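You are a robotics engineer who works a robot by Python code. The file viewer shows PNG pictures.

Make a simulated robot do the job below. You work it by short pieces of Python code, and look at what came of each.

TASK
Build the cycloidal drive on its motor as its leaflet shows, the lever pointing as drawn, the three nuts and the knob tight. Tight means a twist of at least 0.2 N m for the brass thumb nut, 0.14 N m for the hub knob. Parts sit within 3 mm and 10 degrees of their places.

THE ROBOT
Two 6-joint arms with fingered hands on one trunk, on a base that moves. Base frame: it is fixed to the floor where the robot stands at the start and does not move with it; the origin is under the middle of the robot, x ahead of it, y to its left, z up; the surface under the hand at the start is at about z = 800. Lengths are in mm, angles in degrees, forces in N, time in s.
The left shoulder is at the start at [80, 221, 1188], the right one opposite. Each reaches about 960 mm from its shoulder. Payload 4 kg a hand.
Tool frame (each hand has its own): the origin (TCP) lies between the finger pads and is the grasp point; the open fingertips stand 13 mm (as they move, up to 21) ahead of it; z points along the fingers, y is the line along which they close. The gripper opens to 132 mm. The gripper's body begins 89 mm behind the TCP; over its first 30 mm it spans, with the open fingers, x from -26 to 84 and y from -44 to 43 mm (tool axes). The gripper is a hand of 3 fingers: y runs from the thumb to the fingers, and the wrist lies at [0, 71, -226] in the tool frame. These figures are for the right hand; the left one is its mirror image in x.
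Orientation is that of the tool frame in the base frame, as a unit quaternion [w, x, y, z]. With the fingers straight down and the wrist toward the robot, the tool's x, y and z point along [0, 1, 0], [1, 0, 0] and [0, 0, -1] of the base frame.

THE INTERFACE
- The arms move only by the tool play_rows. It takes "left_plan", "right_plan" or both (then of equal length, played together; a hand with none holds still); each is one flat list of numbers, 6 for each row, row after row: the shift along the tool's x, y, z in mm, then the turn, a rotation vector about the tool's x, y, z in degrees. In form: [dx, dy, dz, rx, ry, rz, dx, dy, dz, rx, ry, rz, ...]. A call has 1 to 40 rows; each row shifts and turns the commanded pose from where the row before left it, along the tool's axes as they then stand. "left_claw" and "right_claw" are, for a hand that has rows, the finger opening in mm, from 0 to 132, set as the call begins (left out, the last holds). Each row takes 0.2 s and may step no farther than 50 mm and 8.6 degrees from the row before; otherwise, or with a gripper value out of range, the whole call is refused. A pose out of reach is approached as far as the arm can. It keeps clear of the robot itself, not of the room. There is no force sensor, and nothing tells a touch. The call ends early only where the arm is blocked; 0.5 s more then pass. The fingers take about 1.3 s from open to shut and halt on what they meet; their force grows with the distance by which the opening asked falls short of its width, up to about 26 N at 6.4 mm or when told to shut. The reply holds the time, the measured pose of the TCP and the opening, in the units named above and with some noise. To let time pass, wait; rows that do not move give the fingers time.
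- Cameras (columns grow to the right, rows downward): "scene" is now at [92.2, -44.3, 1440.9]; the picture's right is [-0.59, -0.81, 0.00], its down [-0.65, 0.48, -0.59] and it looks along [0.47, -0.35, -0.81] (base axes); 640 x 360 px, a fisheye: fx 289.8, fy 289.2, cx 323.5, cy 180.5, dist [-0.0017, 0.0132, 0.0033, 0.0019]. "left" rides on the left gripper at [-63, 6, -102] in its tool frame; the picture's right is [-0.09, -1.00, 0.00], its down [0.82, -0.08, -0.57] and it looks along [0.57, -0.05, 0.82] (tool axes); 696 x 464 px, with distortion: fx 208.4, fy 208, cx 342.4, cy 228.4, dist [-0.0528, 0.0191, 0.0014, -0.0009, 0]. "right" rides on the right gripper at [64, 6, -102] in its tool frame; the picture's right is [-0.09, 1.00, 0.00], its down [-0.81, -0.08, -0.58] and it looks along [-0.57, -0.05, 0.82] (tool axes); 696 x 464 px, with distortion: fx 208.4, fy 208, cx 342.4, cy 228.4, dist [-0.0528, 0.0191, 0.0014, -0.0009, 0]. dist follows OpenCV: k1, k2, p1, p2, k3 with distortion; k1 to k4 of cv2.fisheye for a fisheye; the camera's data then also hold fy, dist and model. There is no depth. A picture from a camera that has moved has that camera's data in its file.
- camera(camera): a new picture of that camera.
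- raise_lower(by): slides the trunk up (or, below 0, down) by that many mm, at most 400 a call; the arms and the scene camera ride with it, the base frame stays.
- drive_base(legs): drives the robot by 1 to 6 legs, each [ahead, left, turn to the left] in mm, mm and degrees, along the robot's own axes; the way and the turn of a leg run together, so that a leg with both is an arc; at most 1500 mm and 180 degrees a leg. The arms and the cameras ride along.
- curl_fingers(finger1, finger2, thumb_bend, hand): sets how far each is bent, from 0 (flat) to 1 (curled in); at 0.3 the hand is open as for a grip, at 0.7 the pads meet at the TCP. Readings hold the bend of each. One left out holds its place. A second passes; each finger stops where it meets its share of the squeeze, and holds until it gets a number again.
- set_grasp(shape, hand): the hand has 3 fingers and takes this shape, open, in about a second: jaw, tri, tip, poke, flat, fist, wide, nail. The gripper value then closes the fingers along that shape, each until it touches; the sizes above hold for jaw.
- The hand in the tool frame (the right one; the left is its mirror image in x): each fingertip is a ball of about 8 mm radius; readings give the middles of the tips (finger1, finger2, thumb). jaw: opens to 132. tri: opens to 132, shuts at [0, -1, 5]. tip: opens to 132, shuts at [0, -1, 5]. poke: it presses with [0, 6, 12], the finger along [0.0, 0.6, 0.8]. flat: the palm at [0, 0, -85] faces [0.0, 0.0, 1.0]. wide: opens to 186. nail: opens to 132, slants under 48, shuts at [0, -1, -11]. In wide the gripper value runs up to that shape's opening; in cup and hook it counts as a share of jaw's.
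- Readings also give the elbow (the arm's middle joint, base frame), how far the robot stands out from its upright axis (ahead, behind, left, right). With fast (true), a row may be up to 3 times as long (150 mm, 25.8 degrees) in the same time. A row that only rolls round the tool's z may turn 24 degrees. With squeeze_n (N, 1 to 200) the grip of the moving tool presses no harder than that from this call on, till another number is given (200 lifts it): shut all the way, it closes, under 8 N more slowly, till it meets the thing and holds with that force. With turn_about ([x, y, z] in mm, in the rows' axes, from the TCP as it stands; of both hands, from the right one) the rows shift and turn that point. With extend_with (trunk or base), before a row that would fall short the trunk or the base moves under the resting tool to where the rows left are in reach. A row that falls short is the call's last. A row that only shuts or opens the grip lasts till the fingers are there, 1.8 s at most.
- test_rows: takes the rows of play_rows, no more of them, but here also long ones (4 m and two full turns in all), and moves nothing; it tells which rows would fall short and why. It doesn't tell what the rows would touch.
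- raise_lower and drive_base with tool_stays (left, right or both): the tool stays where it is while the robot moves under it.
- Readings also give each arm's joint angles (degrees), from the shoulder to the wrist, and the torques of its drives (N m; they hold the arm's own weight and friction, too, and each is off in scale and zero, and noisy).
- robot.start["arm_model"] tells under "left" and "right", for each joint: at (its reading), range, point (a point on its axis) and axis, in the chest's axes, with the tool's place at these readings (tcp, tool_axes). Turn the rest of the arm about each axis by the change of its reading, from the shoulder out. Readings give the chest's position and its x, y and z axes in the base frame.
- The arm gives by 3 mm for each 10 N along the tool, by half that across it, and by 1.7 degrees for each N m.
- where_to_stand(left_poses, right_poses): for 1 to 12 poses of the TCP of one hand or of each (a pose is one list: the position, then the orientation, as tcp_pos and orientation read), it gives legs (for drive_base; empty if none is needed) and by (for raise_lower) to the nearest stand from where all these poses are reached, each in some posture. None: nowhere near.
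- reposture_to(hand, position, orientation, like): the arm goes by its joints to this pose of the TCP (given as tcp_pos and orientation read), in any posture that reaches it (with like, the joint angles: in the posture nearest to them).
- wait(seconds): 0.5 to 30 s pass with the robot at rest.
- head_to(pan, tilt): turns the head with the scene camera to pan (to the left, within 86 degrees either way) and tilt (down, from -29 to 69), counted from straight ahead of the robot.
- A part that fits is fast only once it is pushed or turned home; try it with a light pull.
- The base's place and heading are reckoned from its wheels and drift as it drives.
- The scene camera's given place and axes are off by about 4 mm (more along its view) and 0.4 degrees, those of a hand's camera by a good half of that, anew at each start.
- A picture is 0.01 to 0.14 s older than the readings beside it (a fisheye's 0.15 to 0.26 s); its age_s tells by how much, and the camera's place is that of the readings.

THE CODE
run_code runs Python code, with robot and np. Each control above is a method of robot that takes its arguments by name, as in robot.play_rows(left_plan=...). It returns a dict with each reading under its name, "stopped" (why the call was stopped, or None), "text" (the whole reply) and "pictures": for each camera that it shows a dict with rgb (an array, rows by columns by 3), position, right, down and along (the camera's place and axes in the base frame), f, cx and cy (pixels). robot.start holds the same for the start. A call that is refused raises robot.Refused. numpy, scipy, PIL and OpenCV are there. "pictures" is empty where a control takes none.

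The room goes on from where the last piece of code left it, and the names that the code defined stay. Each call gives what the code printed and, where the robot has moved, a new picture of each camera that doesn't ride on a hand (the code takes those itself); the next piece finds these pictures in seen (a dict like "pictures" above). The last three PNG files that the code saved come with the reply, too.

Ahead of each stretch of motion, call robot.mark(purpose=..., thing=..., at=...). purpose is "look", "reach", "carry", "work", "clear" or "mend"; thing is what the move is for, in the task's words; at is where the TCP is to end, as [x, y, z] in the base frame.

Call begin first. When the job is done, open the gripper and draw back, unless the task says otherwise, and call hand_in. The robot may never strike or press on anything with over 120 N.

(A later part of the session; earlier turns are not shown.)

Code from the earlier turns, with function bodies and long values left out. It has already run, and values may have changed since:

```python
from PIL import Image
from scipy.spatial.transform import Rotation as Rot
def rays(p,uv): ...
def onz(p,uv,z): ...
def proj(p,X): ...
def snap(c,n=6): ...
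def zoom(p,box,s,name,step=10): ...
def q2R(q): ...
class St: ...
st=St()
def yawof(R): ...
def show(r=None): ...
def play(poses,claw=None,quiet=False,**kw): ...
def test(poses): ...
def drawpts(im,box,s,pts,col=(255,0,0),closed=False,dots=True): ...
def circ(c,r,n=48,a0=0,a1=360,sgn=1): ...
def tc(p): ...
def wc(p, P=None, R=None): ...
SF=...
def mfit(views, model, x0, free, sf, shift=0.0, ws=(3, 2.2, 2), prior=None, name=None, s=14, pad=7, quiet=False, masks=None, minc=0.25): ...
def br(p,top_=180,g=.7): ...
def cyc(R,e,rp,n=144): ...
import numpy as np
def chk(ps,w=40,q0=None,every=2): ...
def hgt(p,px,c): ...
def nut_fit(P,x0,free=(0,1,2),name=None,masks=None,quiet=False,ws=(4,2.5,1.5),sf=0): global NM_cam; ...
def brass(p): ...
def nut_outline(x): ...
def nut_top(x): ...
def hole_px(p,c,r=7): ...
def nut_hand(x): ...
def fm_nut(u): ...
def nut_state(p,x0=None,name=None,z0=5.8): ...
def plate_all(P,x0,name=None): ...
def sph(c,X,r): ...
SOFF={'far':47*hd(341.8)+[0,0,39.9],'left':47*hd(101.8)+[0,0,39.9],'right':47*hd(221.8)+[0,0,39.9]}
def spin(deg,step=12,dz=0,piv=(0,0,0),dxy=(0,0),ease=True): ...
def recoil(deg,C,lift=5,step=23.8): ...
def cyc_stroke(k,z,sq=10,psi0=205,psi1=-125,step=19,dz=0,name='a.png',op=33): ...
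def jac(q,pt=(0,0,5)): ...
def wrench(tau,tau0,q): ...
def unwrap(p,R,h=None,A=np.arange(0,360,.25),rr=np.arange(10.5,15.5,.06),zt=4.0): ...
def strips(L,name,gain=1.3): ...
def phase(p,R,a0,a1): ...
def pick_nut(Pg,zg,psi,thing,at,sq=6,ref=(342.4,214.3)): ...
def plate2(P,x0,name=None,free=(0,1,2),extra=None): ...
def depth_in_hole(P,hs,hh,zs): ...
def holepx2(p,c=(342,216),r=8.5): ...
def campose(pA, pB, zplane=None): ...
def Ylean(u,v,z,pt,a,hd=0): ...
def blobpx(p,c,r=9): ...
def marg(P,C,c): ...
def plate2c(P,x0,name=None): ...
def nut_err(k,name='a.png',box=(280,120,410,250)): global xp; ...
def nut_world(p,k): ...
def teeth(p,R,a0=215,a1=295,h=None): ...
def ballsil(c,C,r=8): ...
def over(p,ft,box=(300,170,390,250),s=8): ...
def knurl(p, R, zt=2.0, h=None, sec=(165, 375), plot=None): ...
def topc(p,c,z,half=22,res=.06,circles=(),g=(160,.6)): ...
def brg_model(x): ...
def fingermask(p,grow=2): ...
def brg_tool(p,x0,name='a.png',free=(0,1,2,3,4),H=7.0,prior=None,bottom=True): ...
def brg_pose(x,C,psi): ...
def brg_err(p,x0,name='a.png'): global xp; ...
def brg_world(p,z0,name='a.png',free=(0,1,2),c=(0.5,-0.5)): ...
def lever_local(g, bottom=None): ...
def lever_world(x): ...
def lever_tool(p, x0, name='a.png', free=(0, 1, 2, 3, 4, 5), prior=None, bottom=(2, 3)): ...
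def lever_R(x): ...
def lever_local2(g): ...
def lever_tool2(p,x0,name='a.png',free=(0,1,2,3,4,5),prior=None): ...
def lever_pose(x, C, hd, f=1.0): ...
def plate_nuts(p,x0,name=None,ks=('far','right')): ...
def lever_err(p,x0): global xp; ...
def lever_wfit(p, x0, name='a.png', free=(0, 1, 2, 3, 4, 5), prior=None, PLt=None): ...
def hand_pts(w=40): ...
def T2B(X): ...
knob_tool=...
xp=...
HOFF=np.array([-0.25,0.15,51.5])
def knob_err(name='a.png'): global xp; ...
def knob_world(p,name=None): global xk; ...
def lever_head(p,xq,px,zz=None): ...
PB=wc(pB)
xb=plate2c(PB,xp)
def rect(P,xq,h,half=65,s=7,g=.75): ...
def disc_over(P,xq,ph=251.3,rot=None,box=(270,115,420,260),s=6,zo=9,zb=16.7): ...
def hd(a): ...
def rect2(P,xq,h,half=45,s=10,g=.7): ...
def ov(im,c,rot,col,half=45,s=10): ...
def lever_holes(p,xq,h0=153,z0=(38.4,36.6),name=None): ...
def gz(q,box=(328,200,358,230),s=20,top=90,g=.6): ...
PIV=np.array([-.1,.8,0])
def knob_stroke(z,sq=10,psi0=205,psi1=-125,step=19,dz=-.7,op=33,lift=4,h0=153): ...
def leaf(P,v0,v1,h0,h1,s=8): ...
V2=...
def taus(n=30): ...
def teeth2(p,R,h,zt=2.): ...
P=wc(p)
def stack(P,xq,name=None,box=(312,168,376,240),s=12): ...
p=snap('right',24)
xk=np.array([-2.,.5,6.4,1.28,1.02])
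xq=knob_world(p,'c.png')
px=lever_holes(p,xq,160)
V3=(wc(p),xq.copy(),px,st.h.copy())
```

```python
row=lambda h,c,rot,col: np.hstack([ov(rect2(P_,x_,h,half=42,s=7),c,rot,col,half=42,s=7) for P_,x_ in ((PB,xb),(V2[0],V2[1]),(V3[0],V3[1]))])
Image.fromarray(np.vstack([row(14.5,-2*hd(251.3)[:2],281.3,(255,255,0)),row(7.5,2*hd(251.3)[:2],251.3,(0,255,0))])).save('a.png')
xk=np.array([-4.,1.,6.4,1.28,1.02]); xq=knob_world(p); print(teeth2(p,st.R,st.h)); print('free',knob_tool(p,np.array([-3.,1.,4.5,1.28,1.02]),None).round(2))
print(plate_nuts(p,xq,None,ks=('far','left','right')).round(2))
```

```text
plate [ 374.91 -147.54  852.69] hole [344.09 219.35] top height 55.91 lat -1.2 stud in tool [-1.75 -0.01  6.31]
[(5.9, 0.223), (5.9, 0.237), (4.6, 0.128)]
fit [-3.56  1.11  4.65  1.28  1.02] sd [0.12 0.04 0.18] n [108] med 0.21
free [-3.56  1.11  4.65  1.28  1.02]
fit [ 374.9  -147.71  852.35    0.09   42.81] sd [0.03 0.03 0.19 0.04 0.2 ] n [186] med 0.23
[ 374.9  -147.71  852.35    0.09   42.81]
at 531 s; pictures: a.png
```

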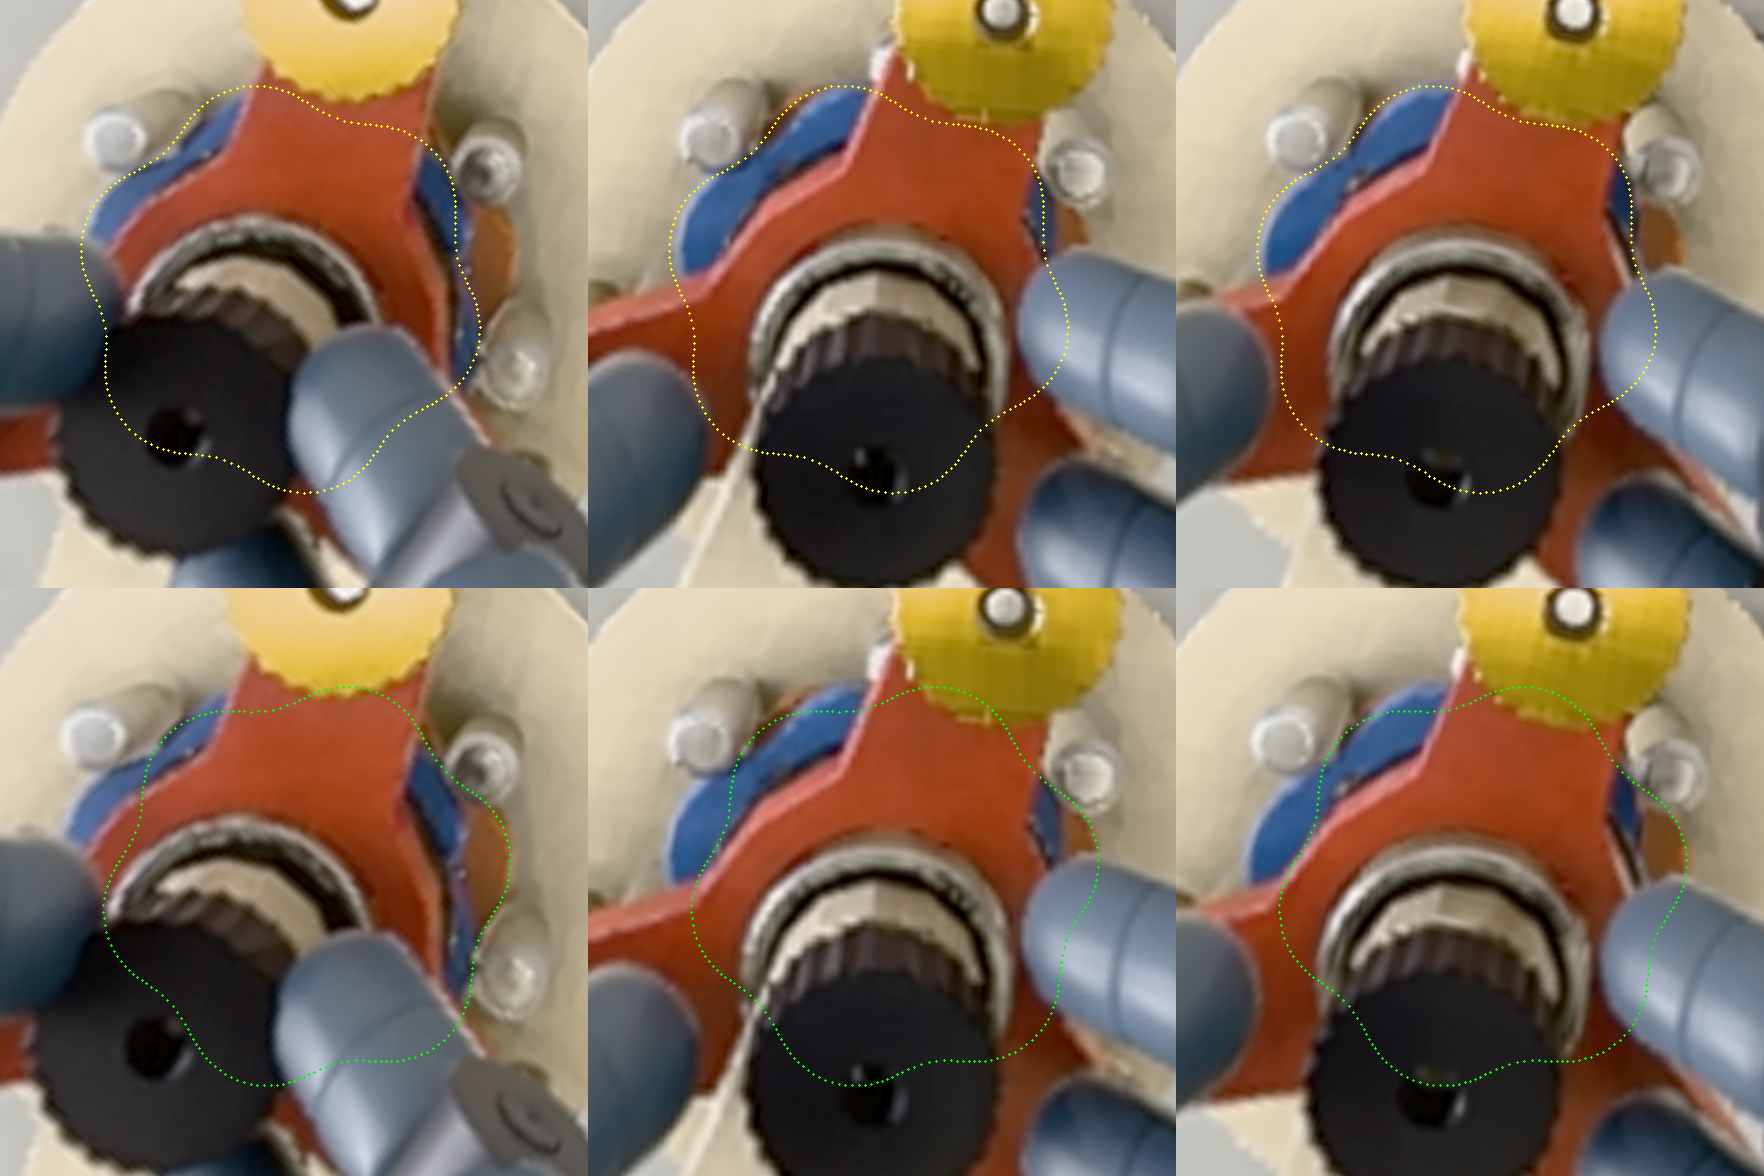

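```python
robot.mark(purpose='work',thing='lever',at=[float(v) for v in st.p+st.R@[-1.3,0,0]])
play([(st.p+st.R@[-1.3,0,-.5],st.R.copy())],claw=0,squeeze_n=5,quiet=True)
play(spin(6.5,3,piv=(-.3,1,0))); print(st.r['right_fingertips'])
p=snap('right',16); xk=np.array([-2.7,1.,6.4,1.28,1.02]); xq=knob_world(p,'c.png'); lever_holes(p,xq,162); print(teeth2(p,st.R,st.h))
zoom(br(p,170,.75),(285,135,405,275),8,'a.png')
```

```text
t 534.1 stop None tcp [ 373.8 -151.   914.1] d [-1.2 -3.6  3.1] drot [-0.46  0.24 -0.33] yaw 268.2 w 16.7 q [-44.8, 11.8, 0.0, 73.3, 36.9, -68.1, 110.1] tau [0.71, 12.94, 0.58, 5.56, 0.61, -0.02, 0.0] chest [-38.7, -191.7, 1566.6]
[[11.2, 15.5, 4.9], [-11.9, 17.8, 6.4], [0.0, -18.4, 4.4]]
plate [ 375.54 -147.45  852.82] hole [343.32 217.26] top height 57.18 lat -1.1 stud in tool [ 0.29 -0.12  6.68]
score 137 [[327.9, 251.8], [324.4, 262.3]]
hole r 41.9 z 41.8 heading 158.6
hole r 54.0 z 41.2 heading 158.4
[(10.1, 0.275), (9.2, 0.227), (10.0, 0.35)]
at 534 s; pictures: scene, c.png, a.png
```

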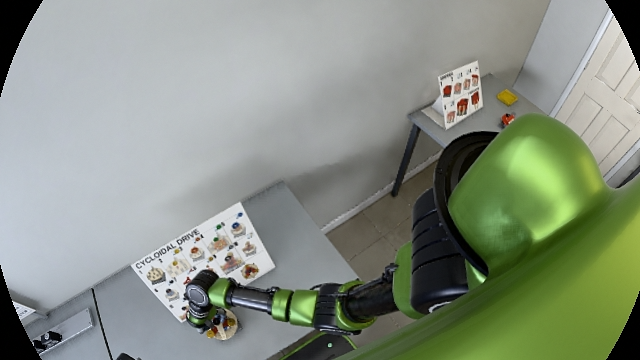

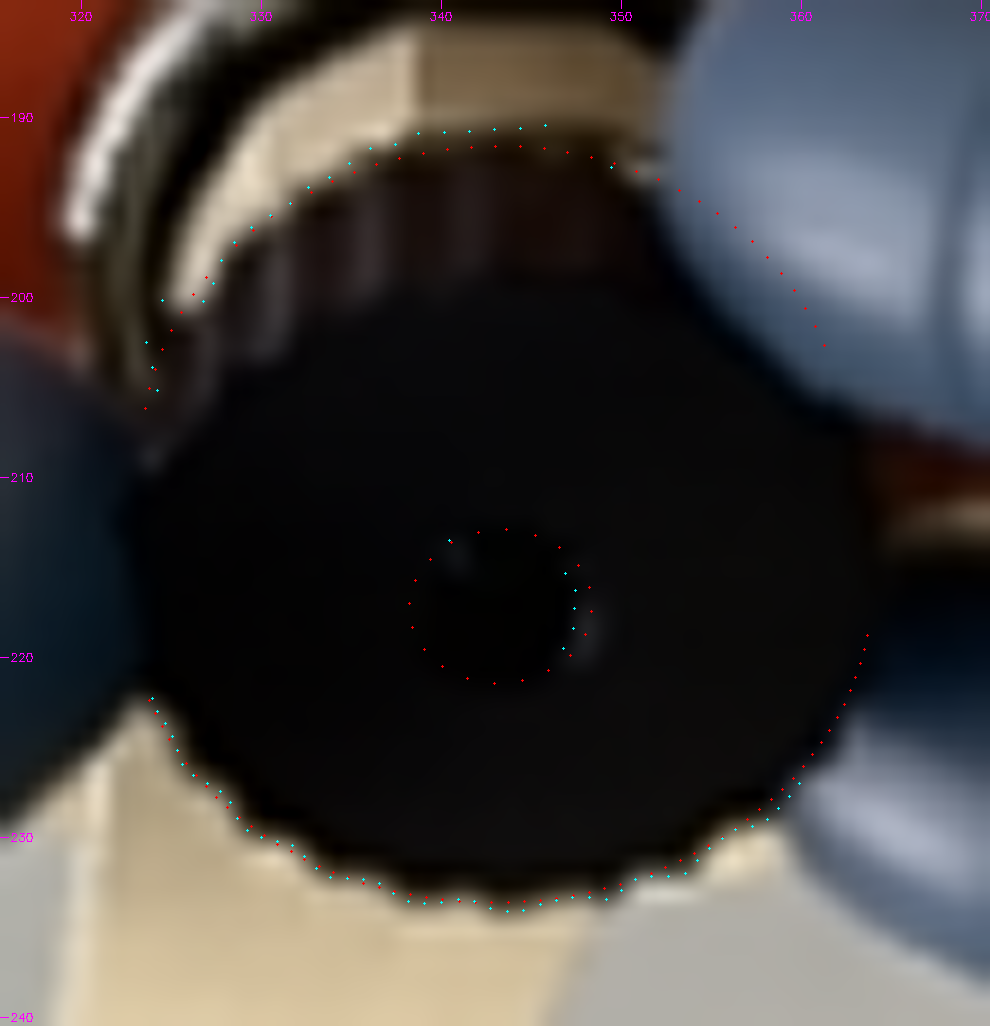

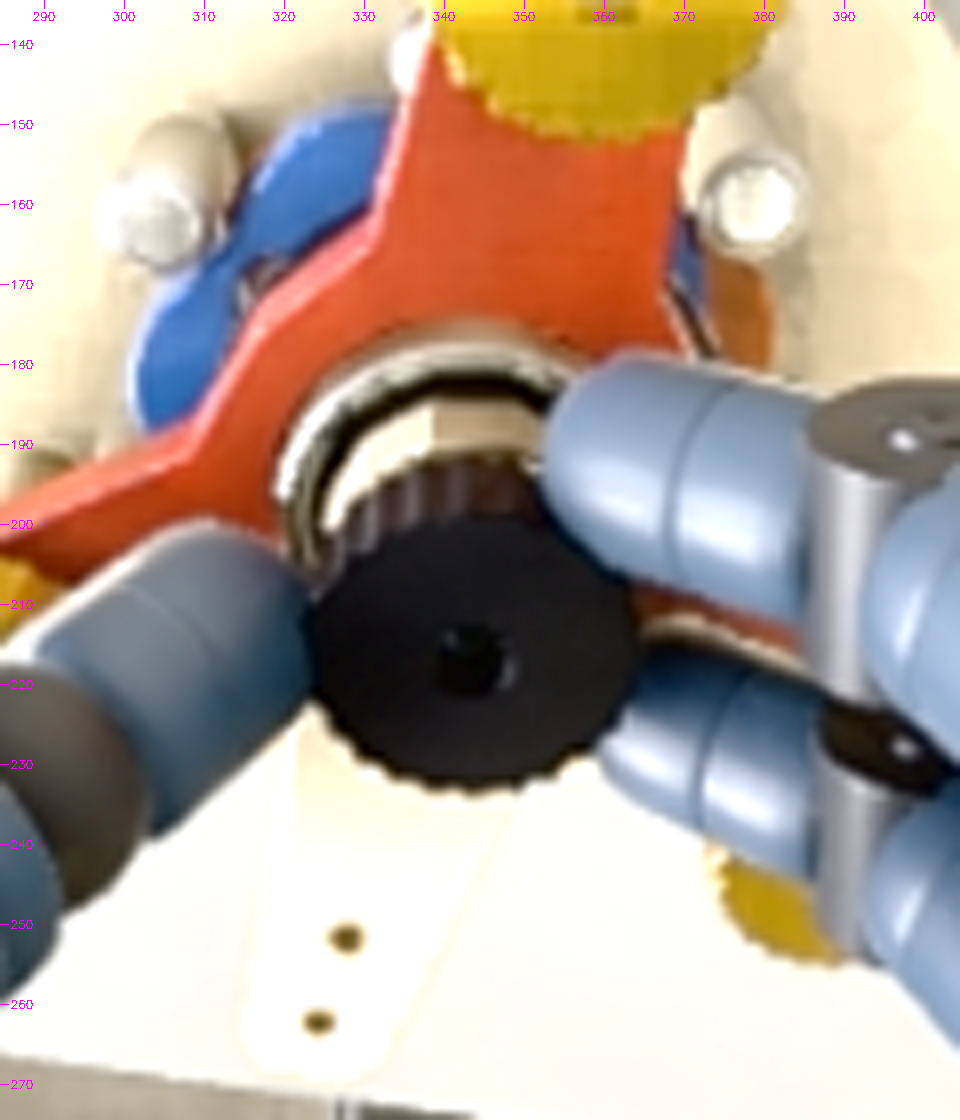

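```python
p=snap('right',24); xq=knob_world(p); V4=(wc(p),xq.copy(),None,st.h.copy())
def crop(P_,x_,h):
    return ov(rect2(P_,x_,h,half=36,s=16),-2*hd(251.3)[:2],281.3,(255,255,0),half=36,s=16)[60:640,30:630]
Image.fromarray(np.hstack([crop(v[0],v[1],14.5) for v in (V2,V3,V4)])).save('a.png')
def blue_fit(P,xq,x0=(0,0,0)):
    def m(x):
        Pq,N=cyc(33,1.88,5.46,360); a=np.radians(281.3+x[2]); M=np.array([[np.cos(a),np.sin(a),0],[-np.sin(a),np.cos(a),0]]); X=Pq@M; h=(281.3+np.degrees(np.arctan2(Pq[:,1],Pq[:,0])))%360
        k=((h>12)&(h<36))|((h>54)&(h<78)); return xq[:3]-2*hd(251.3)+[x[0],x[1],14.5]+X[k],(N@M)[k]
    return mfit([P],m,np.array(x0,float),[0,1,2],SF['blue'],ws=(3,2.5,2),prior={0:(0,.4),1:(0,.4)})
for v in (V2,V3,V4): blue_fit(v[0],v[1])
```

```text
plate [ 375.52 -147.44  852.84] hole [343.32 217.27] top height 57.16 lat -1.1 stud in tool [ 0.28 -0.14  6.66]
fit [-0.14 -0.56 -4.81] sd [0.07 0.07 0.24] n [49] med 0.07
fit [-0.03 -0.62 -1.46] sd [0.09 0.09 0.21] n [49] med 0.09
fit [ 0.29 -0.48  0.98] sd [0.09 0.08 0.21] n [49] med 0.11
at 534 s; pictures: a.png
```

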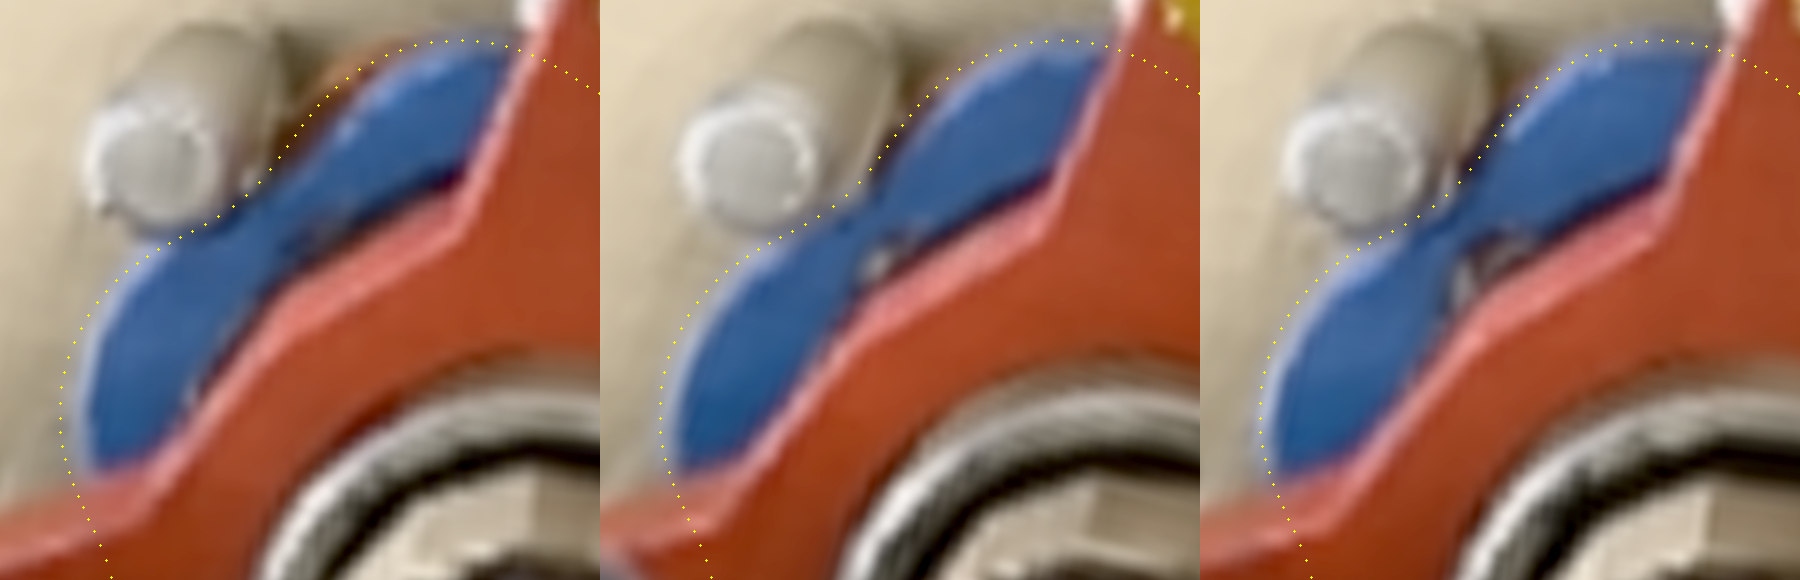

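```python
robot.mark(purpose='clear',thing='hub knob',at=[float(v) for v in st.p])
play([(st.p+[0,0,.5],st.R.copy())],claw=34)
p=snap('right',24); xk=np.array([-2.7,1.,6.4,1.28,1.02]); xq=knob_world(p,'c.png'); px=lever_holes(p,xq,160); print(teeth2(p,st.R,st.h)); V5=(wc(p),xq.copy(),px,st.h.copy()); blue_fit(V5[0],xq)
zoom(br(p,170,.75),(285,135,405,275),8,'a.png')
```

```text
t 535.4 stop None tcp [ 373.7 -151.4  912.6] d [-1.3 -4.   1.1] drot [-0.34  0.23 -0.22] yaw 268.3 w 32.5 q [-44.8, 11.8, 0.0, 73.3, 37.0, -68.2, 110.0] tau [0.6, 12.89, 0.44, 6.25, 0.42, 0.06, 0.0] chest [-38.7, -191.6, 1566.6]
plate [ 375.51 -147.76  853.46] hole [344.59 216.56] top height 56.34 lat -1.5 stud in tool [0.27 0.19 6.54]
score 140 [[328.6, 251.9], [325.2, 262.5]]
hole r 41.9 z 41.7 heading 159.1
hole r 54.0 z 41.2 heading 158.7
[(7.8, 0.288), (7.3, 0.231), (8.4, 0.356)]
fit [ 0.35 -0.58  0.93] sd [0.1  0.09 0.22] n [49] med 0.16
at 536 s; pictures: scene, c.png, a.png
```

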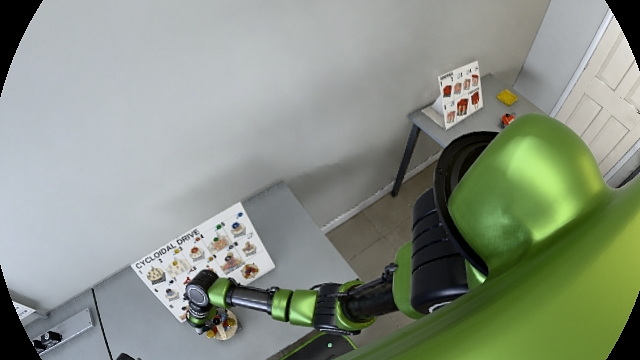

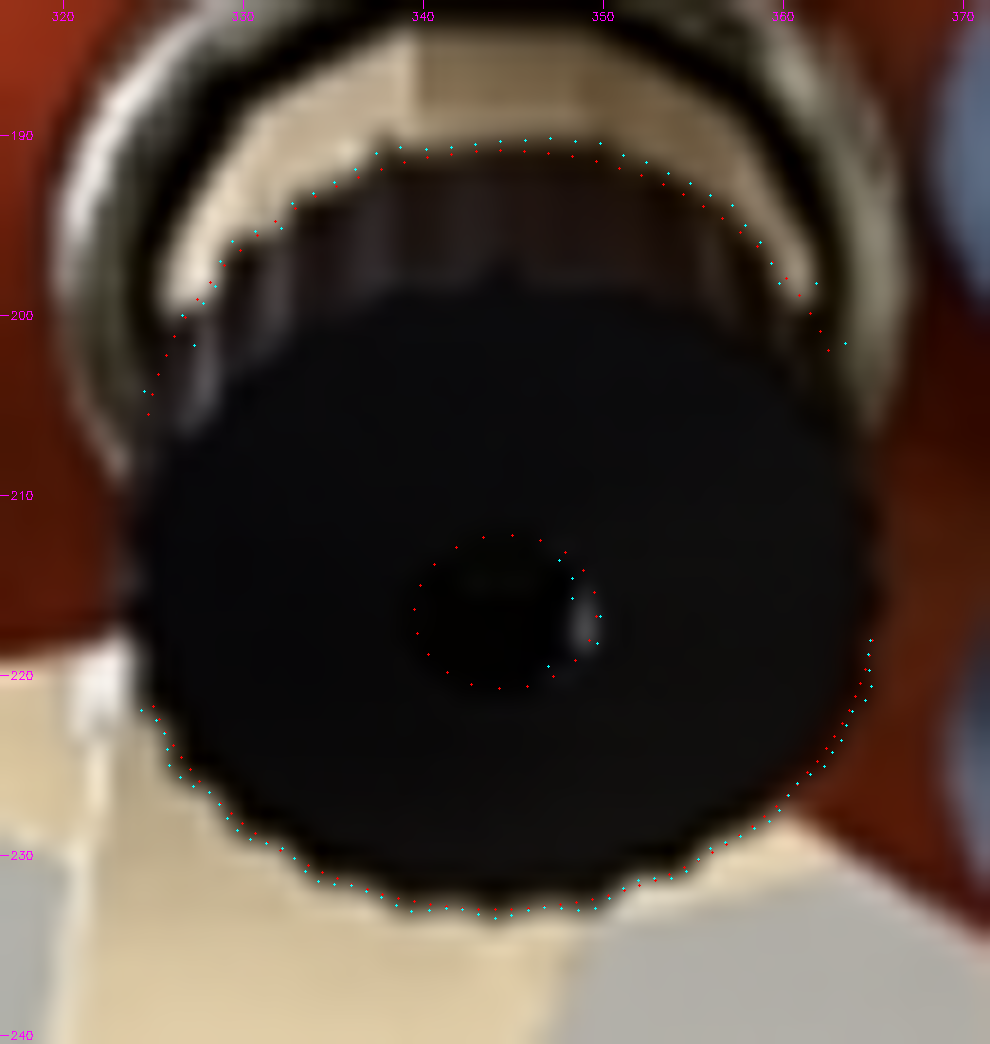

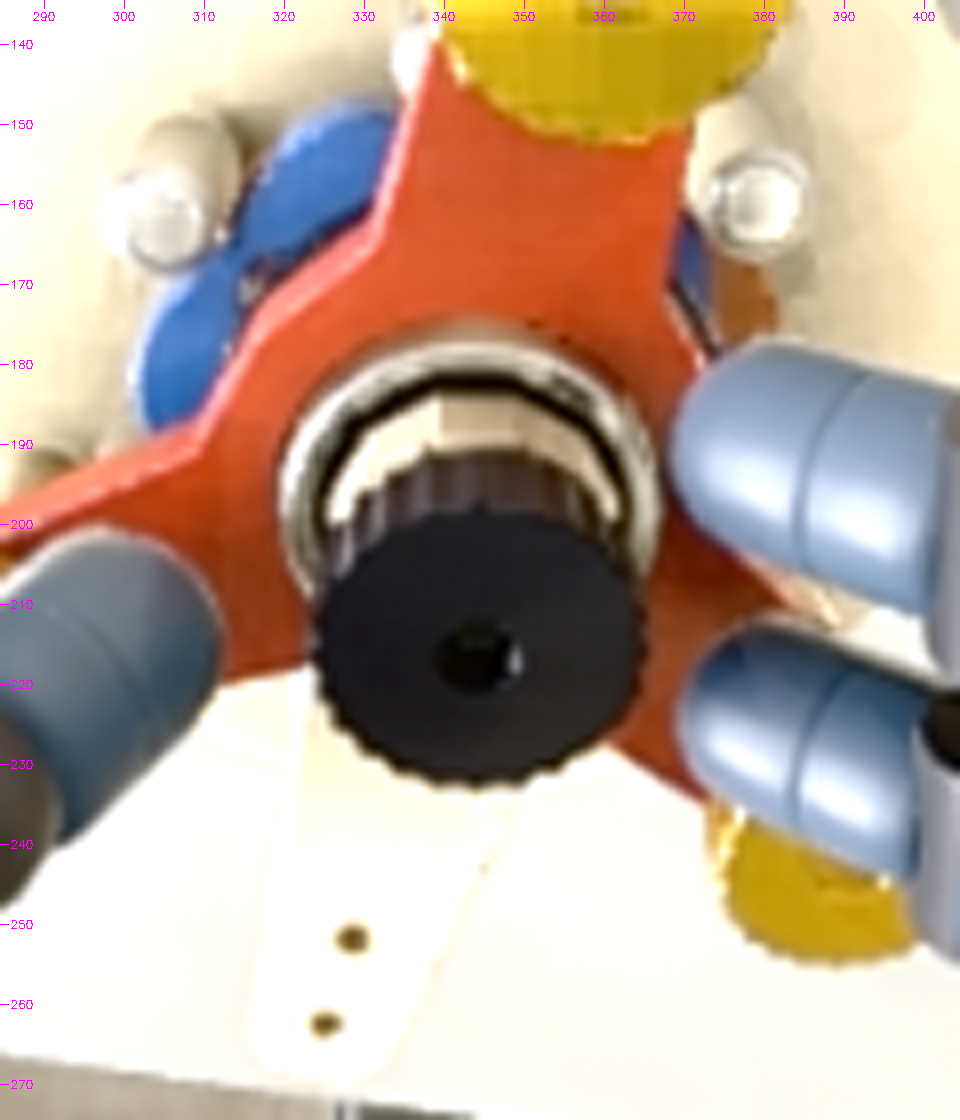

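```python
for i,l_ in enumerate(st.log):
    T=np.array(l_['right_tcp_pos']); d=T[:2]-[374.5,-153]; r_=np.linalg.norm(d)
    if 38<r_<58 and 892<T[2]<912 and l_['t']>200:
        Q=q2R(l_['right_orientation']); ft_=np.array(l_['right_fingertips'])
        print(i,l_['t'],'hd',round(np.degrees(np.arctan2(d[1],d[0]))%360),'z',T[2],'yaw',round(yawof(Q),1),'w',l_['right_width'],'y',ft_[:,1].tolist(),'zf',ft_[:,2].tolist(),'tau',l_['right_joint torques'])
```

```text
116 205.1 hd 100 z 902.0 yaw 237.6 w 19.9 y [15.1, 15.8, -17.8] zf [4.8, 4.6, 2.4] tau [1.13, 10.03, 0.47, 6.43, 0.13, -0.1, 0.03]
117 209.0 hd 101 z 903.6 yaw 204.7 w 33.5 y [23.6, 23.9, -25.9] zf [4.9, 4.5, 3.7] tau [1.11, 11.25, 0.43, 6.65, -0.12, 0.29, -0.03]
118 214.2 hd 101 z 901.5 yaw 234.6 w 18.8 y [13.2, 14.9, -18.8] zf [4.6, 5.1, 3.4] tau [-0.92, 11.08, 0.3, 6.93, 0.57, 0.48, 0.23]
119 218.0 hd 103 z 904.6 yaw 204.7 w 33.6 y [23.9, 23.7, -26.4] zf [4.5, 5.1, 3.4] tau [0.98, 10.96, 0.58, 6.73, -0.12, 0.44, 0.02]
120 223.5 hd 101 z 901.2 yaw 234.7 w 19.2 y [15.3, 16.2, -17.3] zf [4.4, 3.9, 3.2] tau [0.68, 10.36, 0.49, 6.68, -0.04, 0.19, 0.02]
121 227.4 hd 103 z 903.6 yaw 204.7 w 34.1 y [23.4, 25.4, -25.7] zf [4.7, 5.4, 3.7] tau [0.23, 11.55, 0.48, 6.22, -0.22, 0.27, 0.01]
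122 232.6 hd 99 z 902.1 yaw 235.1 w 19.9 y [10.9, 15.7, -19.1] zf [4.1, 5.2, 3.0] tau [-3.19, 9.37, 0.59, 5.91, 1.53, -0.16, 0.82]
123 234.1 hd 102 z 902.7 yaw 234.6 w 34.3 y [27.1, 25.5, -26.1] zf [5.1, 5.5, 3.5] tau [0.73, 11.24, 0.46, 6.53, 0.11, 0.42, -0.03]
124 236.5 hd 102 z 899.4 yaw 51.6 w 34.5 y [27.1, 25.5, -26.1] zf [5.1, 5.5, 3.5] tau [0.06, 18.19, 0.42, 4.79, -0.11, -0.67, 0.02]
125 238.0 hd 104 z 899.1 yaw 51.4 w 16.6 y [14.6, 14.0, -18.1] zf [5.0, 4.7, 3.3] tau [0.59, 20.82, 0.49, 5.42, 0.1, -0.24, -0.04]
126 238.7 hd 104 z 898.9 yaw 46.0 w 17.0 y [14.6, 14.0, -18.1] zf [5.0, 4.7, 3.3] tau [1.17, 21.63, 0.51, 5.98, 0.18, -0.01, 0.1]
127 239.4 hd 102 z 899.5 yaw 39.9 w 17.2 y [13.9, 14.9, -18.1] zf [4.8, 5.0, 3.3] tau [1.74, 20.25, 0.67, 5.93, -0.02, -0.13, 0.16]
128 240.2 hd 104 z 898.0 yaw 20.4 w 17.1 y [12.3, 14.9, -16.8] zf [4.6, 5.0, 3.4] tau [4.57, 20.43, 0.45, 6.54, -0.96, -0.49, 0.66]
129 241.5 hd 103 z 900.2 yaw 20.0 w 36.4 y [26.2, 26.5, -27.6] zf [5.2, 5.1, 4.2] tau [0.7, 17.68, 0.41, 4.84, 0.16, -0.56, -0.04]
134 255.0 hd 337 z 910.4 yaw 202.7 w 17.9 y [15.6, 16.1, -17.8] zf [5.4, 5.4, 4.0] tau [1.19, 11.49, 0.46, 6.89, -0.05, 0.39, -0.03]
135 255.9 hd 337 z 906.6 yaw 202.7 w 17.9 y [16.3, 17.0, -17.8] zf [4.3, 7.3, 4.0] tau [1.46, 12.05, 0.5, 6.32, -0.2, 0.44, -0.14]
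136 262.0 hd 339 z 903.9 yaw 234.5 w 17.8 y [16.3, 16.1, -17.8] zf [4.3, 5.1, 4.0] tau [1.99, 10.94, 0.49, 5.09, -0.45, 0.16, -0.13]
137 265.8 hd 336 z 903.1 yaw 204.6 w 33.7 y [23.9, 25.0, -25.5] zf [5.0, 4.5, 3.3] tau [1.13, 11.68, 0.42, 6.2, -0.14, 0.33, 0.01]
138 271.2 hd 337 z 902.2 yaw 234.5 w 18.5 y [14.2, 14.7, -18.3] zf [4.6, 5.1, 3.8] tau [1.22, 10.63, 0.42, 6.45, -0.12, 0.17, -0.09]
139 274.9 hd 337 z 903.9 yaw 204.7 w 32.1 y [24.1, 24.5, -25.2] zf [5.1, 4.5, 3.0] tau [1.18, 11.23, 0.48, 6.66, -0.02, 0.49, -0.05]
140 280.1 hd 337 z 902.7 yaw 235.0 w 17.0 y [14.2, 15.8, -18.3] zf [4.7, 5.4, 4.2] tau [0.4, 12.29, 0.51, 7.05, 0.13, 0.2, 0.01]
141 283.9 hd 336 z 903.9 yaw 204.6 w 32.5 y [24.5, 24.1, -26.1] zf [5.4, 4.6, 4.4] tau [1.13, 11.29, 0.41, 6.56, -0.04, 0.49, -0.03]
142 288.9 hd 337 z 902.7 yaw 234.6 w 16.5 y [14.8, 15.4, -17.8] zf [4.8, 4.4, 4.3] tau [1.56, 10.17, 0.47, 6.59, -0.37, -0.06, -0.1]
143 292.5 hd 336 z 903.2 yaw 204.7 w 34.2 y [24.1, 24.4, -25.9] zf [5.0, 4.6, 3.8] tau [0.91, 11.18, 0.53, 6.12, -0.03, 0.48, -0.05]
144 297.7 hd 337 z 909.1 yaw 235.1 w 16.0 y [4.5, 17.1, -10.5] zf [1.9, 4.1, 1.4] tau [-4.55, 3.55, 0.61, 1.58, 1.83, -1.37, 1.05]
145 298.7 hd 336 z 909.0 yaw 234.7 w 37.4 y [26.0, 24.6, -27.6] zf [5.8, 5.0, 3.4] tau [0.87, 12.13, 0.39, 6.28, 0.28, 0.38, -0.02]
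146 301.4 hd 336 z 905.1 yaw 71.6 w 35.3 y [24.5, 24.6, -26.5] zf [5.1, 5.0, 3.7] tau [0.15, 17.58, 0.38, 5.05, -0.21, -0.6, 0.03]
147 302.3 hd 337 z 899.3 yaw 71.5 w 35.3 y [24.5, 24.6, -26.5] zf [5.1, 5.0, 3.7] tau [0.24, 18.48, 0.4, 4.75, -0.2, -0.43, 0.02]
148 303.8 hd 337 z 899.4 yaw 71.7 w 18.2 y [14.8, 14.8, -19.4] zf [4.7, 5.1, 3.6] tau [0.88, 17.29, 0.39, 4.58, -0.33, -0.64, 0.06]
149 304.8 hd 336 z 899.1 yaw 62.0 w 19.0 y [14.2, 14.8, -18.1] zf [4.8, 5.1, 3.0] tau [1.73, 17.81, 0.55, 4.33, -0.36, -0.95, 0.08]
150 306.0 hd 337 z 898.5 yaw 41.8 w 18.4 y [10.9, 14.8, -18.1] zf [4.0, 5.1, 3.0] tau [3.76, 20.17, 0.35, 4.82, -1.11, -0.49, 0.55]
151 307.5 hd 335 z 898.2 yaw 41.6 w 37.3 y [27.3, 27.1, -27.7] zf [5.3, 4.3, 4.2] tau [0.76, 19.09, 0.41, 4.61, -0.07, -0.56, -0.02]
164 347.5 hd 222 z 911.2 yaw 202.4 w 17.8 y [16.3, 16.4, -18.0] zf [4.5, 4.3, 3.9] tau [0.76, 9.82, 0.33, 6.26, -0.18, 0.52, 0.02]
165 348.5 hd 222 z 904.7 yaw 202.4 w 17.8 y [15.4, 15.7, -18.0] zf [5.5, 4.9, 3.9] tau [0.83, 9.32, 0.52, 7.03, -0.34, 0.32, -0.08]
166 354.4 hd 222 z 904.8 yaw 234.5 w 18.9 y [13.9, 16.0, -18.0] zf [4.2, 3.4, 3.9] tau [0.81, 8.97, 0.36, 6.09, -0.17, 0.37, -0.07]
167 358.3 hd 223 z 903.2 yaw 204.6 w 34.1 y [23.9, 23.3, -25.8] zf [5.1, 3.9, 3.8] tau [0.94, 8.82, 0.25, 6.51, -0.09, 0.39, -0.03]
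168 363.5 hd 221 z 901.7 yaw 234.8 w 19.5 y [15.9, 14.6, -18.1] zf [4.4, 5.1, 2.2] tau [1.25, 10.02, 0.5, 6.8, -0.32, 0.6, -0.15]
169 367.3 hd 223 z 903.2 yaw 204.7 w 33.3 y [23.8, 24.0, -25.6] zf [5.4, 5.2, 4.1] tau [1.07, 8.58, 0.44, 6.69, -0.03, 0.5, -0.05]
170 372.6 hd 222 z 901.7 yaw 235.1 w 18.4 y [15.0, 15.9, -19.5] zf [5.0, 4.7, 4.2] tau [0.98, 10.25, 0.39, 7.49, -0.03, 0.72, -0.16]
171 376.6 hd 222 z 902.2 yaw 204.9 w 33.1 y [25.1, 24.7, -25.2] zf [5.3, 5.0, 4.2] tau [0.57, 9.01, 0.32, 6.43, -0.15, 0.4, 0.0]
172 381.9 hd 222 z 901.3 yaw 234.9 w 18.8 y [14.5, 15.1, -17.7] zf [4.6, 5.3, 3.6] tau [1.02, 9.82, 0.5, 6.97, -0.12, 0.71, -0.08]
173 385.6 hd 222 z 902.2 yaw 204.5 w 33.3 y [25.1, 24.4, -25.9] zf [5.1, 4.5, 4.2] tau [1.04, 8.58, 0.6, 6.51, -0.09, 0.46, -0.01]
174 387.0 hd 222 z 901.9 yaw 204.9 w 17.9 y [15.3, 15.5, -17.5] zf [5.2, 4.7, 3.6] tau [1.06, 9.39, 0.55, 6.35, -0.23, 0.3, -0.08]
175 388.7 hd 224 z 903.1 yaw 122.0 w 17.7 y [15.4, 15.5, -17.5] zf [5.0, 4.7, 3.6] tau [0.1, 14.82, 0.54, 6.32, -0.55, 0.3, 0.29]
176 390.4 hd 222 z 901.9 yaw 39.7 w 17.6 y [15.4, 15.9, -17.5] zf [5.0, 5.0, 3.6] tau [1.97, 17.89, 0.53, 5.55, -0.36, 0.49, 0.3]
177 391.0 hd 222 z 901.8 yaw 33.7 w 17.5 y [15.4, 15.9, -19.0] zf [5.0, 5.0, 3.8] tau [1.46, 17.67, 0.58, 5.18, -0.03, 0.42, 0.16]
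178 392.7 hd 221 z 901.9 yaw 313.7 w 17.5 y [13.4, 15.5, -19.0] zf [4.6, 4.8, 3.8] tau [3.25, 12.23, 0.31, 5.45, -0.38, -0.34, 0.31]
179 393.8 hd 223 z 903.1 yaw 313.7 w 32.6 y [22.8, 23.3, -25.6] zf [4.9, 5.9, 3.8] tau [0.89, 12.95, 0.33, 5.6, 0.52, -0.23, -0.03]
180 394.5 hd 219 z 899.3 yaw 313.7 w 32.3 y [24.1, 23.3, -25.6] zf [4.9, 5.9, 3.8] tau [0.3, 13.78, 0.5, 5.22, 0.52, -0.18, -0.05]
181 395.9 hd 217 z 899.8 yaw 313.7 w 16.5 y [11.4, 13.7, -13.3] zf [2.1, 4.0, 2.4] tau [2.27, 13.77, 0.24, 5.26, -0.05, -0.24, 0.01]
182 396.8 hd 217 z 899.7 yaw 307.1 w 15.3 y [10.5, 14.2, -11.1] zf [4.1, 4.5, 2.5] tau [2.6, 11.48, 0.36, 5.48, -0.3, -0.1, 0.25]
183 397.9 hd 220 z 897.8 yaw 306.7 w 35.5 y [26.1, 23.3, -24.7] zf [4.7, 4.4, 3.7] tau [0.64, 12.69, 0.39, 5.63, 0.49, -0.16, -0.04]
184 398.4 hd 220 z 897.3 yaw 306.7 w 35.0 y [25.2, 23.3, -26.1] zf [5.2, 4.4, 4.2] tau [0.53, 12.74, 0.65, 6.02, 0.46, -0.15, 0.02]
185 399.8 hd 219 z 898.0 yaw 306.7 w 20.4 y [12.5, 15.4, -15.2] zf [3.6, 4.5, 1.5] tau [2.26, 9.94, 0.46, 3.92, -0.85, 0.23, -0.27]
186 400.7 hd 218 z 898.3 yaw 299.9 w 17.0 y [8.3, 12.6, -13.5] zf [1.7, 4.6, 1.3] tau [2.8, 10.22, 0.44, 5.09, -0.41, -0.46, 0.25]
187 402.1 hd 221 z 900.3 yaw 286.0 w 11.0 y [-0.1, 17.2, -14.2] zf [1.5, 5.9, 4.0] tau [1.14, 4.45, 0.38, 2.51, 0.08, -1.68, 0.71]
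188 403.3 hd 221 z 897.0 yaw 286.0 w 34.6 y [26.0, 24.9, -25.8] zf [5.4, 5.4, 4.4] tau [0.75, 12.01, 0.53, 5.82, 0.48, -0.11, 0.0]
at 536 s; pictures: none, as the robot has not moved
```

```python
nutc=np.array([375.3,-148.2,853.8])+SOFF['right']*[1,1,0]+[0,0,43]
R1=Rot.from_rotvec([0,0,np.radians(326-yawof(st.R)%360)]).as_matrix()@st.R
T1=nutc-R1@PIV+[0,0,2.]
def rz(a): return Rot.from_rotvec([0,0,np.radians(a)]).as_matrix()@st.R
da=326-yawof(st.R)%360; p0=st.p.copy(); ps=[(p0+[0,0,6],rz(0)),(p0+[0,0,13],rz(5)),(p0+[0,0,17]+(T1-p0)*[.08,.08,0],rz(12))]
for f,a,z in ((.28,20,929.5),(.52,28,929.5),(.76,36,929),(.94,44,926.5),(1,51,920),(1,56,913),(1,da,908.5)):
    ps.append((np.r_[(p0+(T1-p0)*f)[:2],z],rz(a)))
print(T1,da); print(test(ps)[:400]); chk(ps,w=34,every=1)
full=ps+[(T1,R1)]+[(T1,rz(da-8*k)) for k in range(1,5)]; print(test(full)[:300])
```

```text
[ 339.66 -179.    898.8 ] 57.5
every row is in reach
right fingertips at the last pose, as now bent (base frame): [[366.0, -188.0, 904.0], [353.0, -207.0, 905.0], [317.0, -169.0, 905.0]]
0 [402. -24. 918.] 286 [-45.  12.  74.  37. -68. 110.] e 0.0 j 0 [105, 187, 338]
1 [402. -24. 924.] 292 [-45.  13.  74.  38. -72. 106.] e 0.0 j 4 [107, 186, 338]
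2 [400. -28. 928.] 298 [-44.  13.  74.  39. -77. 101.] e 0.0 j 6 [109, 183, 341]
3 [395. -36. 930.] 306 [-44.  13.  74.  40. -83.  94.] e 0.0 j 7 [113, 180, 342]
4 [390. -46. 930.] 314 [-43.  13.  74.  40. -88.  88.] e 0.0 j 6 [117, 179, 340]
5 [384. -55. 929.] 322 [-43.  13.  74.  40. -94.  81.] e 0.0 j 6 [121, 178, 339]
6 [380. -63. 926.] 330 [-43.  13.  73.  38. -98.  75.] e 0.0 j 7 [124, 176, 338]
7 [378. -65. 920.] 338 [ -43.   14.   71.   37. -101.   68.] e 0.0 j 6 [122, 170, 336]
8 [378. -65. 913.] 342 [ -43.   16.   68.   35. -103.   63.] e 0.0 j 5 [119, 165, 334]
9 [378. -65. 908.] 344 [ -44.   16.   66.   35. -103.   62.] e 0.0 j 2 [117, 162, 333]
min {'hand': np.float64(105.0), 'arm': np.float64(162.0), 'wall': np.float64(333.0)} worst 0.0
every row is in reach
right fingertips at the last pose, as now bent (base frame): [[360.0, -201.0, 894.0], [338.0, -211.0, 895.0], [328.0, -160.0, 895.0]]
at 536 s; pictures: scene
```

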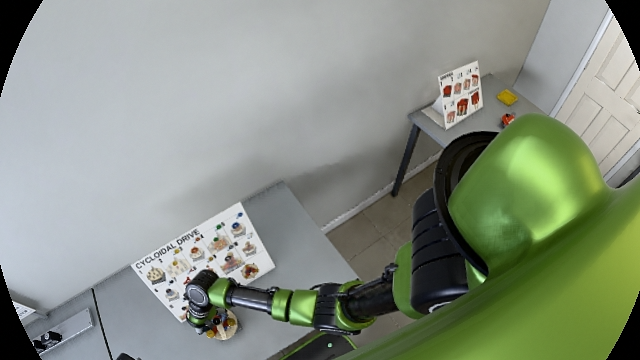

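```python
robot.mark(purpose='reach',thing='brass thumb nut',at=[float(v) for v in T1])
play(ps)
p=snap('right',20); P=wc(p); xq=plate2c(P,xp); xn_=plate_nuts(p,xq,None,ks=('far','right','left')); print(xq.round(2))
u=np.ravel(proj(P,xq[:3]+SOFF['right']*[1,1,0]+[0,0,43])); print('expected hole',u.round(1)); h=holepx2(p,c=u); print(h,hgt(P,h,xq[:3]+SOFF['right']),'nut in tool',(st.R.T@(xq[:3]+SOFF['right']*[1,1,0]+[0,0,43]-st.p)).round(2))
zoom(br(p,200,.8),(230,60,460,290),5,'a.png')
```

```text
t 538.9 stop None tcp [ 338.9 -183.2  909.2] d [-0.8 -4.2  0.7] drot [-0.21  0.15 -0.21] yaw 325.8 w 32.6 q [-43.2, 15.7, 0.0, 67.5, 34.8, -103.3, 61.9] tau [0.98, 13.94, 0.31, 5.3, 0.4, -0.23, -0.01] chest [-38.6, -191.6, 1566.6]
fit [ 374.37 -147.87  853.07    0.09   42.63] sd [0.02 0.02 0.11 0.02 0.12] n [222] med 0.26
[ 374.45 -147.74  852.51   55.  ]
expected hole [341.6 208. ]
[341.44 208.41] (np.float64(896.1), 0.1) nut in tool [-0.19 -0.16 12.99]
at 539 s; pictures: scene, a.png
```

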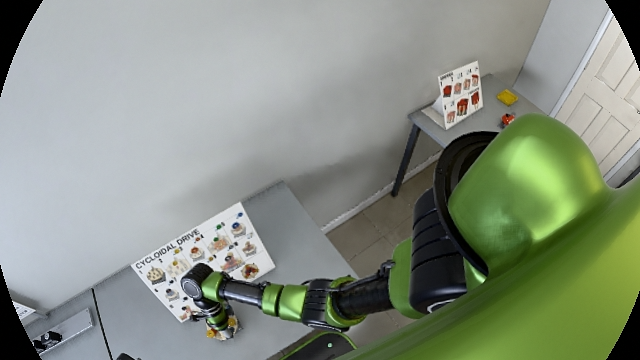

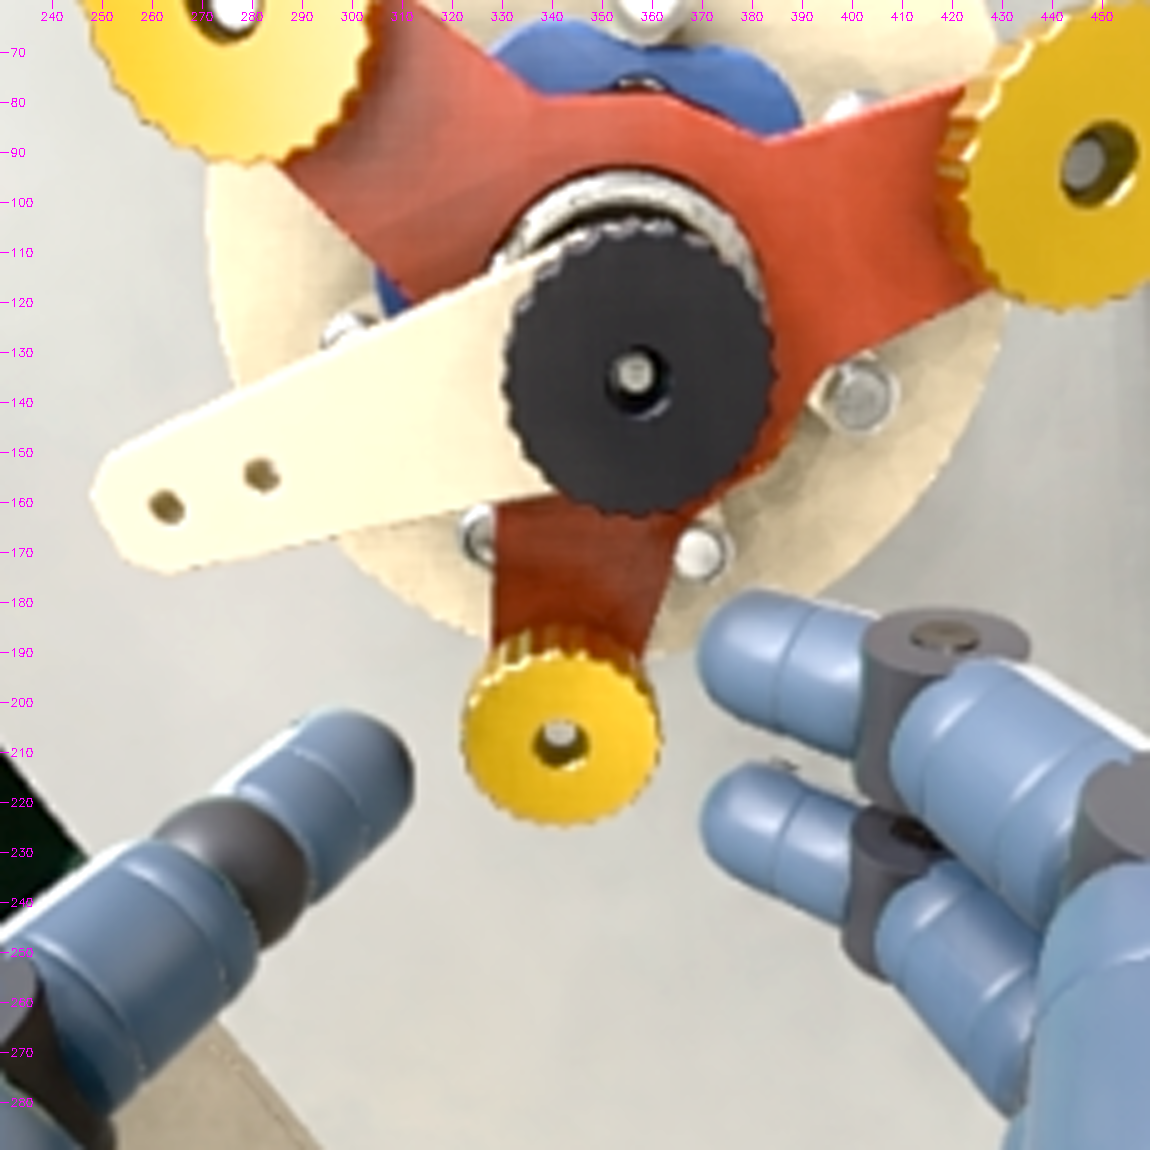

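```python
C0=xn_[:3]; k_=onz(P,np.array([356.8,134.6]),C0[2]+55.5); h1=onz(P,np.array([281.7,154.4]),C0[2]+41.7); h2=onz(P,np.array([263.1,161.0]),C0[2]+41.4)
k_,h1,h2=[np.ravel(v) for v in (k_,h1,h2)]
print('knob',(k_-C0).round(2),'holes',(h1-C0).round(2),(h2-C0).round(2),np.linalg.norm((h1-k_)[:2]),np.linalg.norm((h2-k_)[:2]))
for a_,b_ in ((k_,h1),(k_,h2),(C0,h2),(h1,h2)): print(round(np.degrees(np.arctan2(*(b_-a_)[1::-1])),1))
c=tc(p)
def onx0(px,x=0):
    o=np.array(c['position']); d=rays(c,np.array(px,float))[0]; return o+d*(x-o[0])/d[0]
print('thumb ball',onx0((299.5,213.5)).round(1),'joint',onx0((275,233)).round(1),'next',onx0((255,248)).round(1), st.r['right_fingertips'])
tb,tj=onx0((299.5,213.5)),onx0((275,233))
lev=np.array([C0+r_*hd(158)+s_*(11.93-r_*4.6/56)*hd(248)+[0,0,z_] for r_ in np.arange(0,60,1.) for s_ in (1,) for z_ in (35,38,42.5)])
nc=C0+SOFF['right']*[1,1,0]+[0,0,43]
for psi in (314,300,292,286,280):
    Rr_=Rot.from_rotvec([0,0,np.radians(psi-326)]).as_matrix()@st.R; T=nc-Rr_@[0,.7,1.8]; out=[]
    for dy in (8,3,0):
        S_=T+(tb+(tj-tb)*np.linspace(0,1,12)[:,None]+[0,dy,0])@Rr_.T; out.append(round(np.linalg.norm(S_[:,None]-lev[None],axis=2).min()-9,1))
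    print(psi,'gap closed / half open / open',out)
```

```text
knob [-0.04  0.05 55.5 ] holes [-39.12  15.64  41.7 ] [-50.11  19.93  41.4 ] 42.07732324443707 53.873533934359706
158.3
158.3
158.3
158.7
thumb ball [  0.  -26.8  10. ] joint [  0.  -37.4  -9.4] next [  0.  -44.8 -21.5] [[12.4, 25.7, 6.3], [-11.6, 24.9, 4.4], [0.0, -26.1, 4.7]]
314 gap closed / half open / open [np.float64(14.6), np.float64(13.0), np.float64(12.0)]
300 gap closed / half open / open [np.float64(9.0), np.float64(6.4), np.float64(4.8)]
292 gap closed / half open / open [np.float64(6.2), np.float64(3.1), np.float64(1.3)]
286 gap closed / half open / open [np.float64(4.4), np.float64(1.0), np.float64(-1.1)]
280 gap closed / half open / open [np.float64(2.7), np.float64(-0.9), np.float64(-3.1)]
at 539 s; pictures: none, as the robot has not moved
```

```python
nc=(xq[:3]+xn_[:3])/2+SOFF['right']*[1,1,0]+[0,0,43]
R1=Rot.from_rotvec([0,0,np.radians(-15)]).as_matrix()@st.R; T1=nc-R1@[-.1,.7,2.3]; print(nc,T1)
robot.mark(purpose='reach',thing='brass thumb nut',at=[float(v) for v in T1])
ps=spin(-15,6,dz=T1[2]-st.p[2],dxy=(T1-st.p)[:2]); print(test(ps)[:60]); play(ps,claw=31); tau0=np.array(st.r['right_joint torques'])
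p=snap('right',20); st.pre=p; P=wc(p); xq=plate2c(P,xp); xn_=plate_nuts(p,xq,None,ks=('far','right','left')); print(xq.round(2))
nc=(xq[:3]+xn_[:3])/2+SOFF['right']*[1,1,0]+[0,0,43]; h=holepx2(p,c=np.ravel(proj(P,nc))); print(h,hgt(P,h,nc),'nut in tool',(st.R.T@(nc-st.p)).round(2),st.r['right_fingertips']); print(teeth2(p,st.R,h))
zoom(br(p,200,.8),(260,110,430,270),7,'a.png')
```

```text
[ 339.37 -179.13  895.79] [ 338.99 -178.54  898.09]
every row is in reach
right fingertips at the last pose, as 
t 540.3 stop None tcp [ 338.2 -182.2  898.7] d [-0.8 -3.7  0.6] drot [-0.04  0.11 -0.14] yaw 310.9 w 29.2 q [-42.3, 13.1, 0.0, 69.1, 38.3, -94.2, 72.8] tau [0.99, 12.85, 0.45, 5.8, 0.55, -0.19, 0.03] chest [-38.5, -191.5, 1566.6]
fit [ 374.13 -147.93  853.6     0.13   42.67] sd [0.02 0.02 0.1  0.02 0.1 ] n [227] med 0.24
[ 374.25 -147.84  853.11   55.  ]
[342.84 217.39] (np.float64(896.3), 0.0) nut in tool [-0.32  0.62  1.74] [[12.0, 24.3, 6.2], [-11.9, 22.7, 5.0], [0.2, -24.2, 4.9]]
[(8.7, 0.172), (8.2, 0.187), (8.2, 0.133)]
at 540 s; pictures: scene, a.png
```

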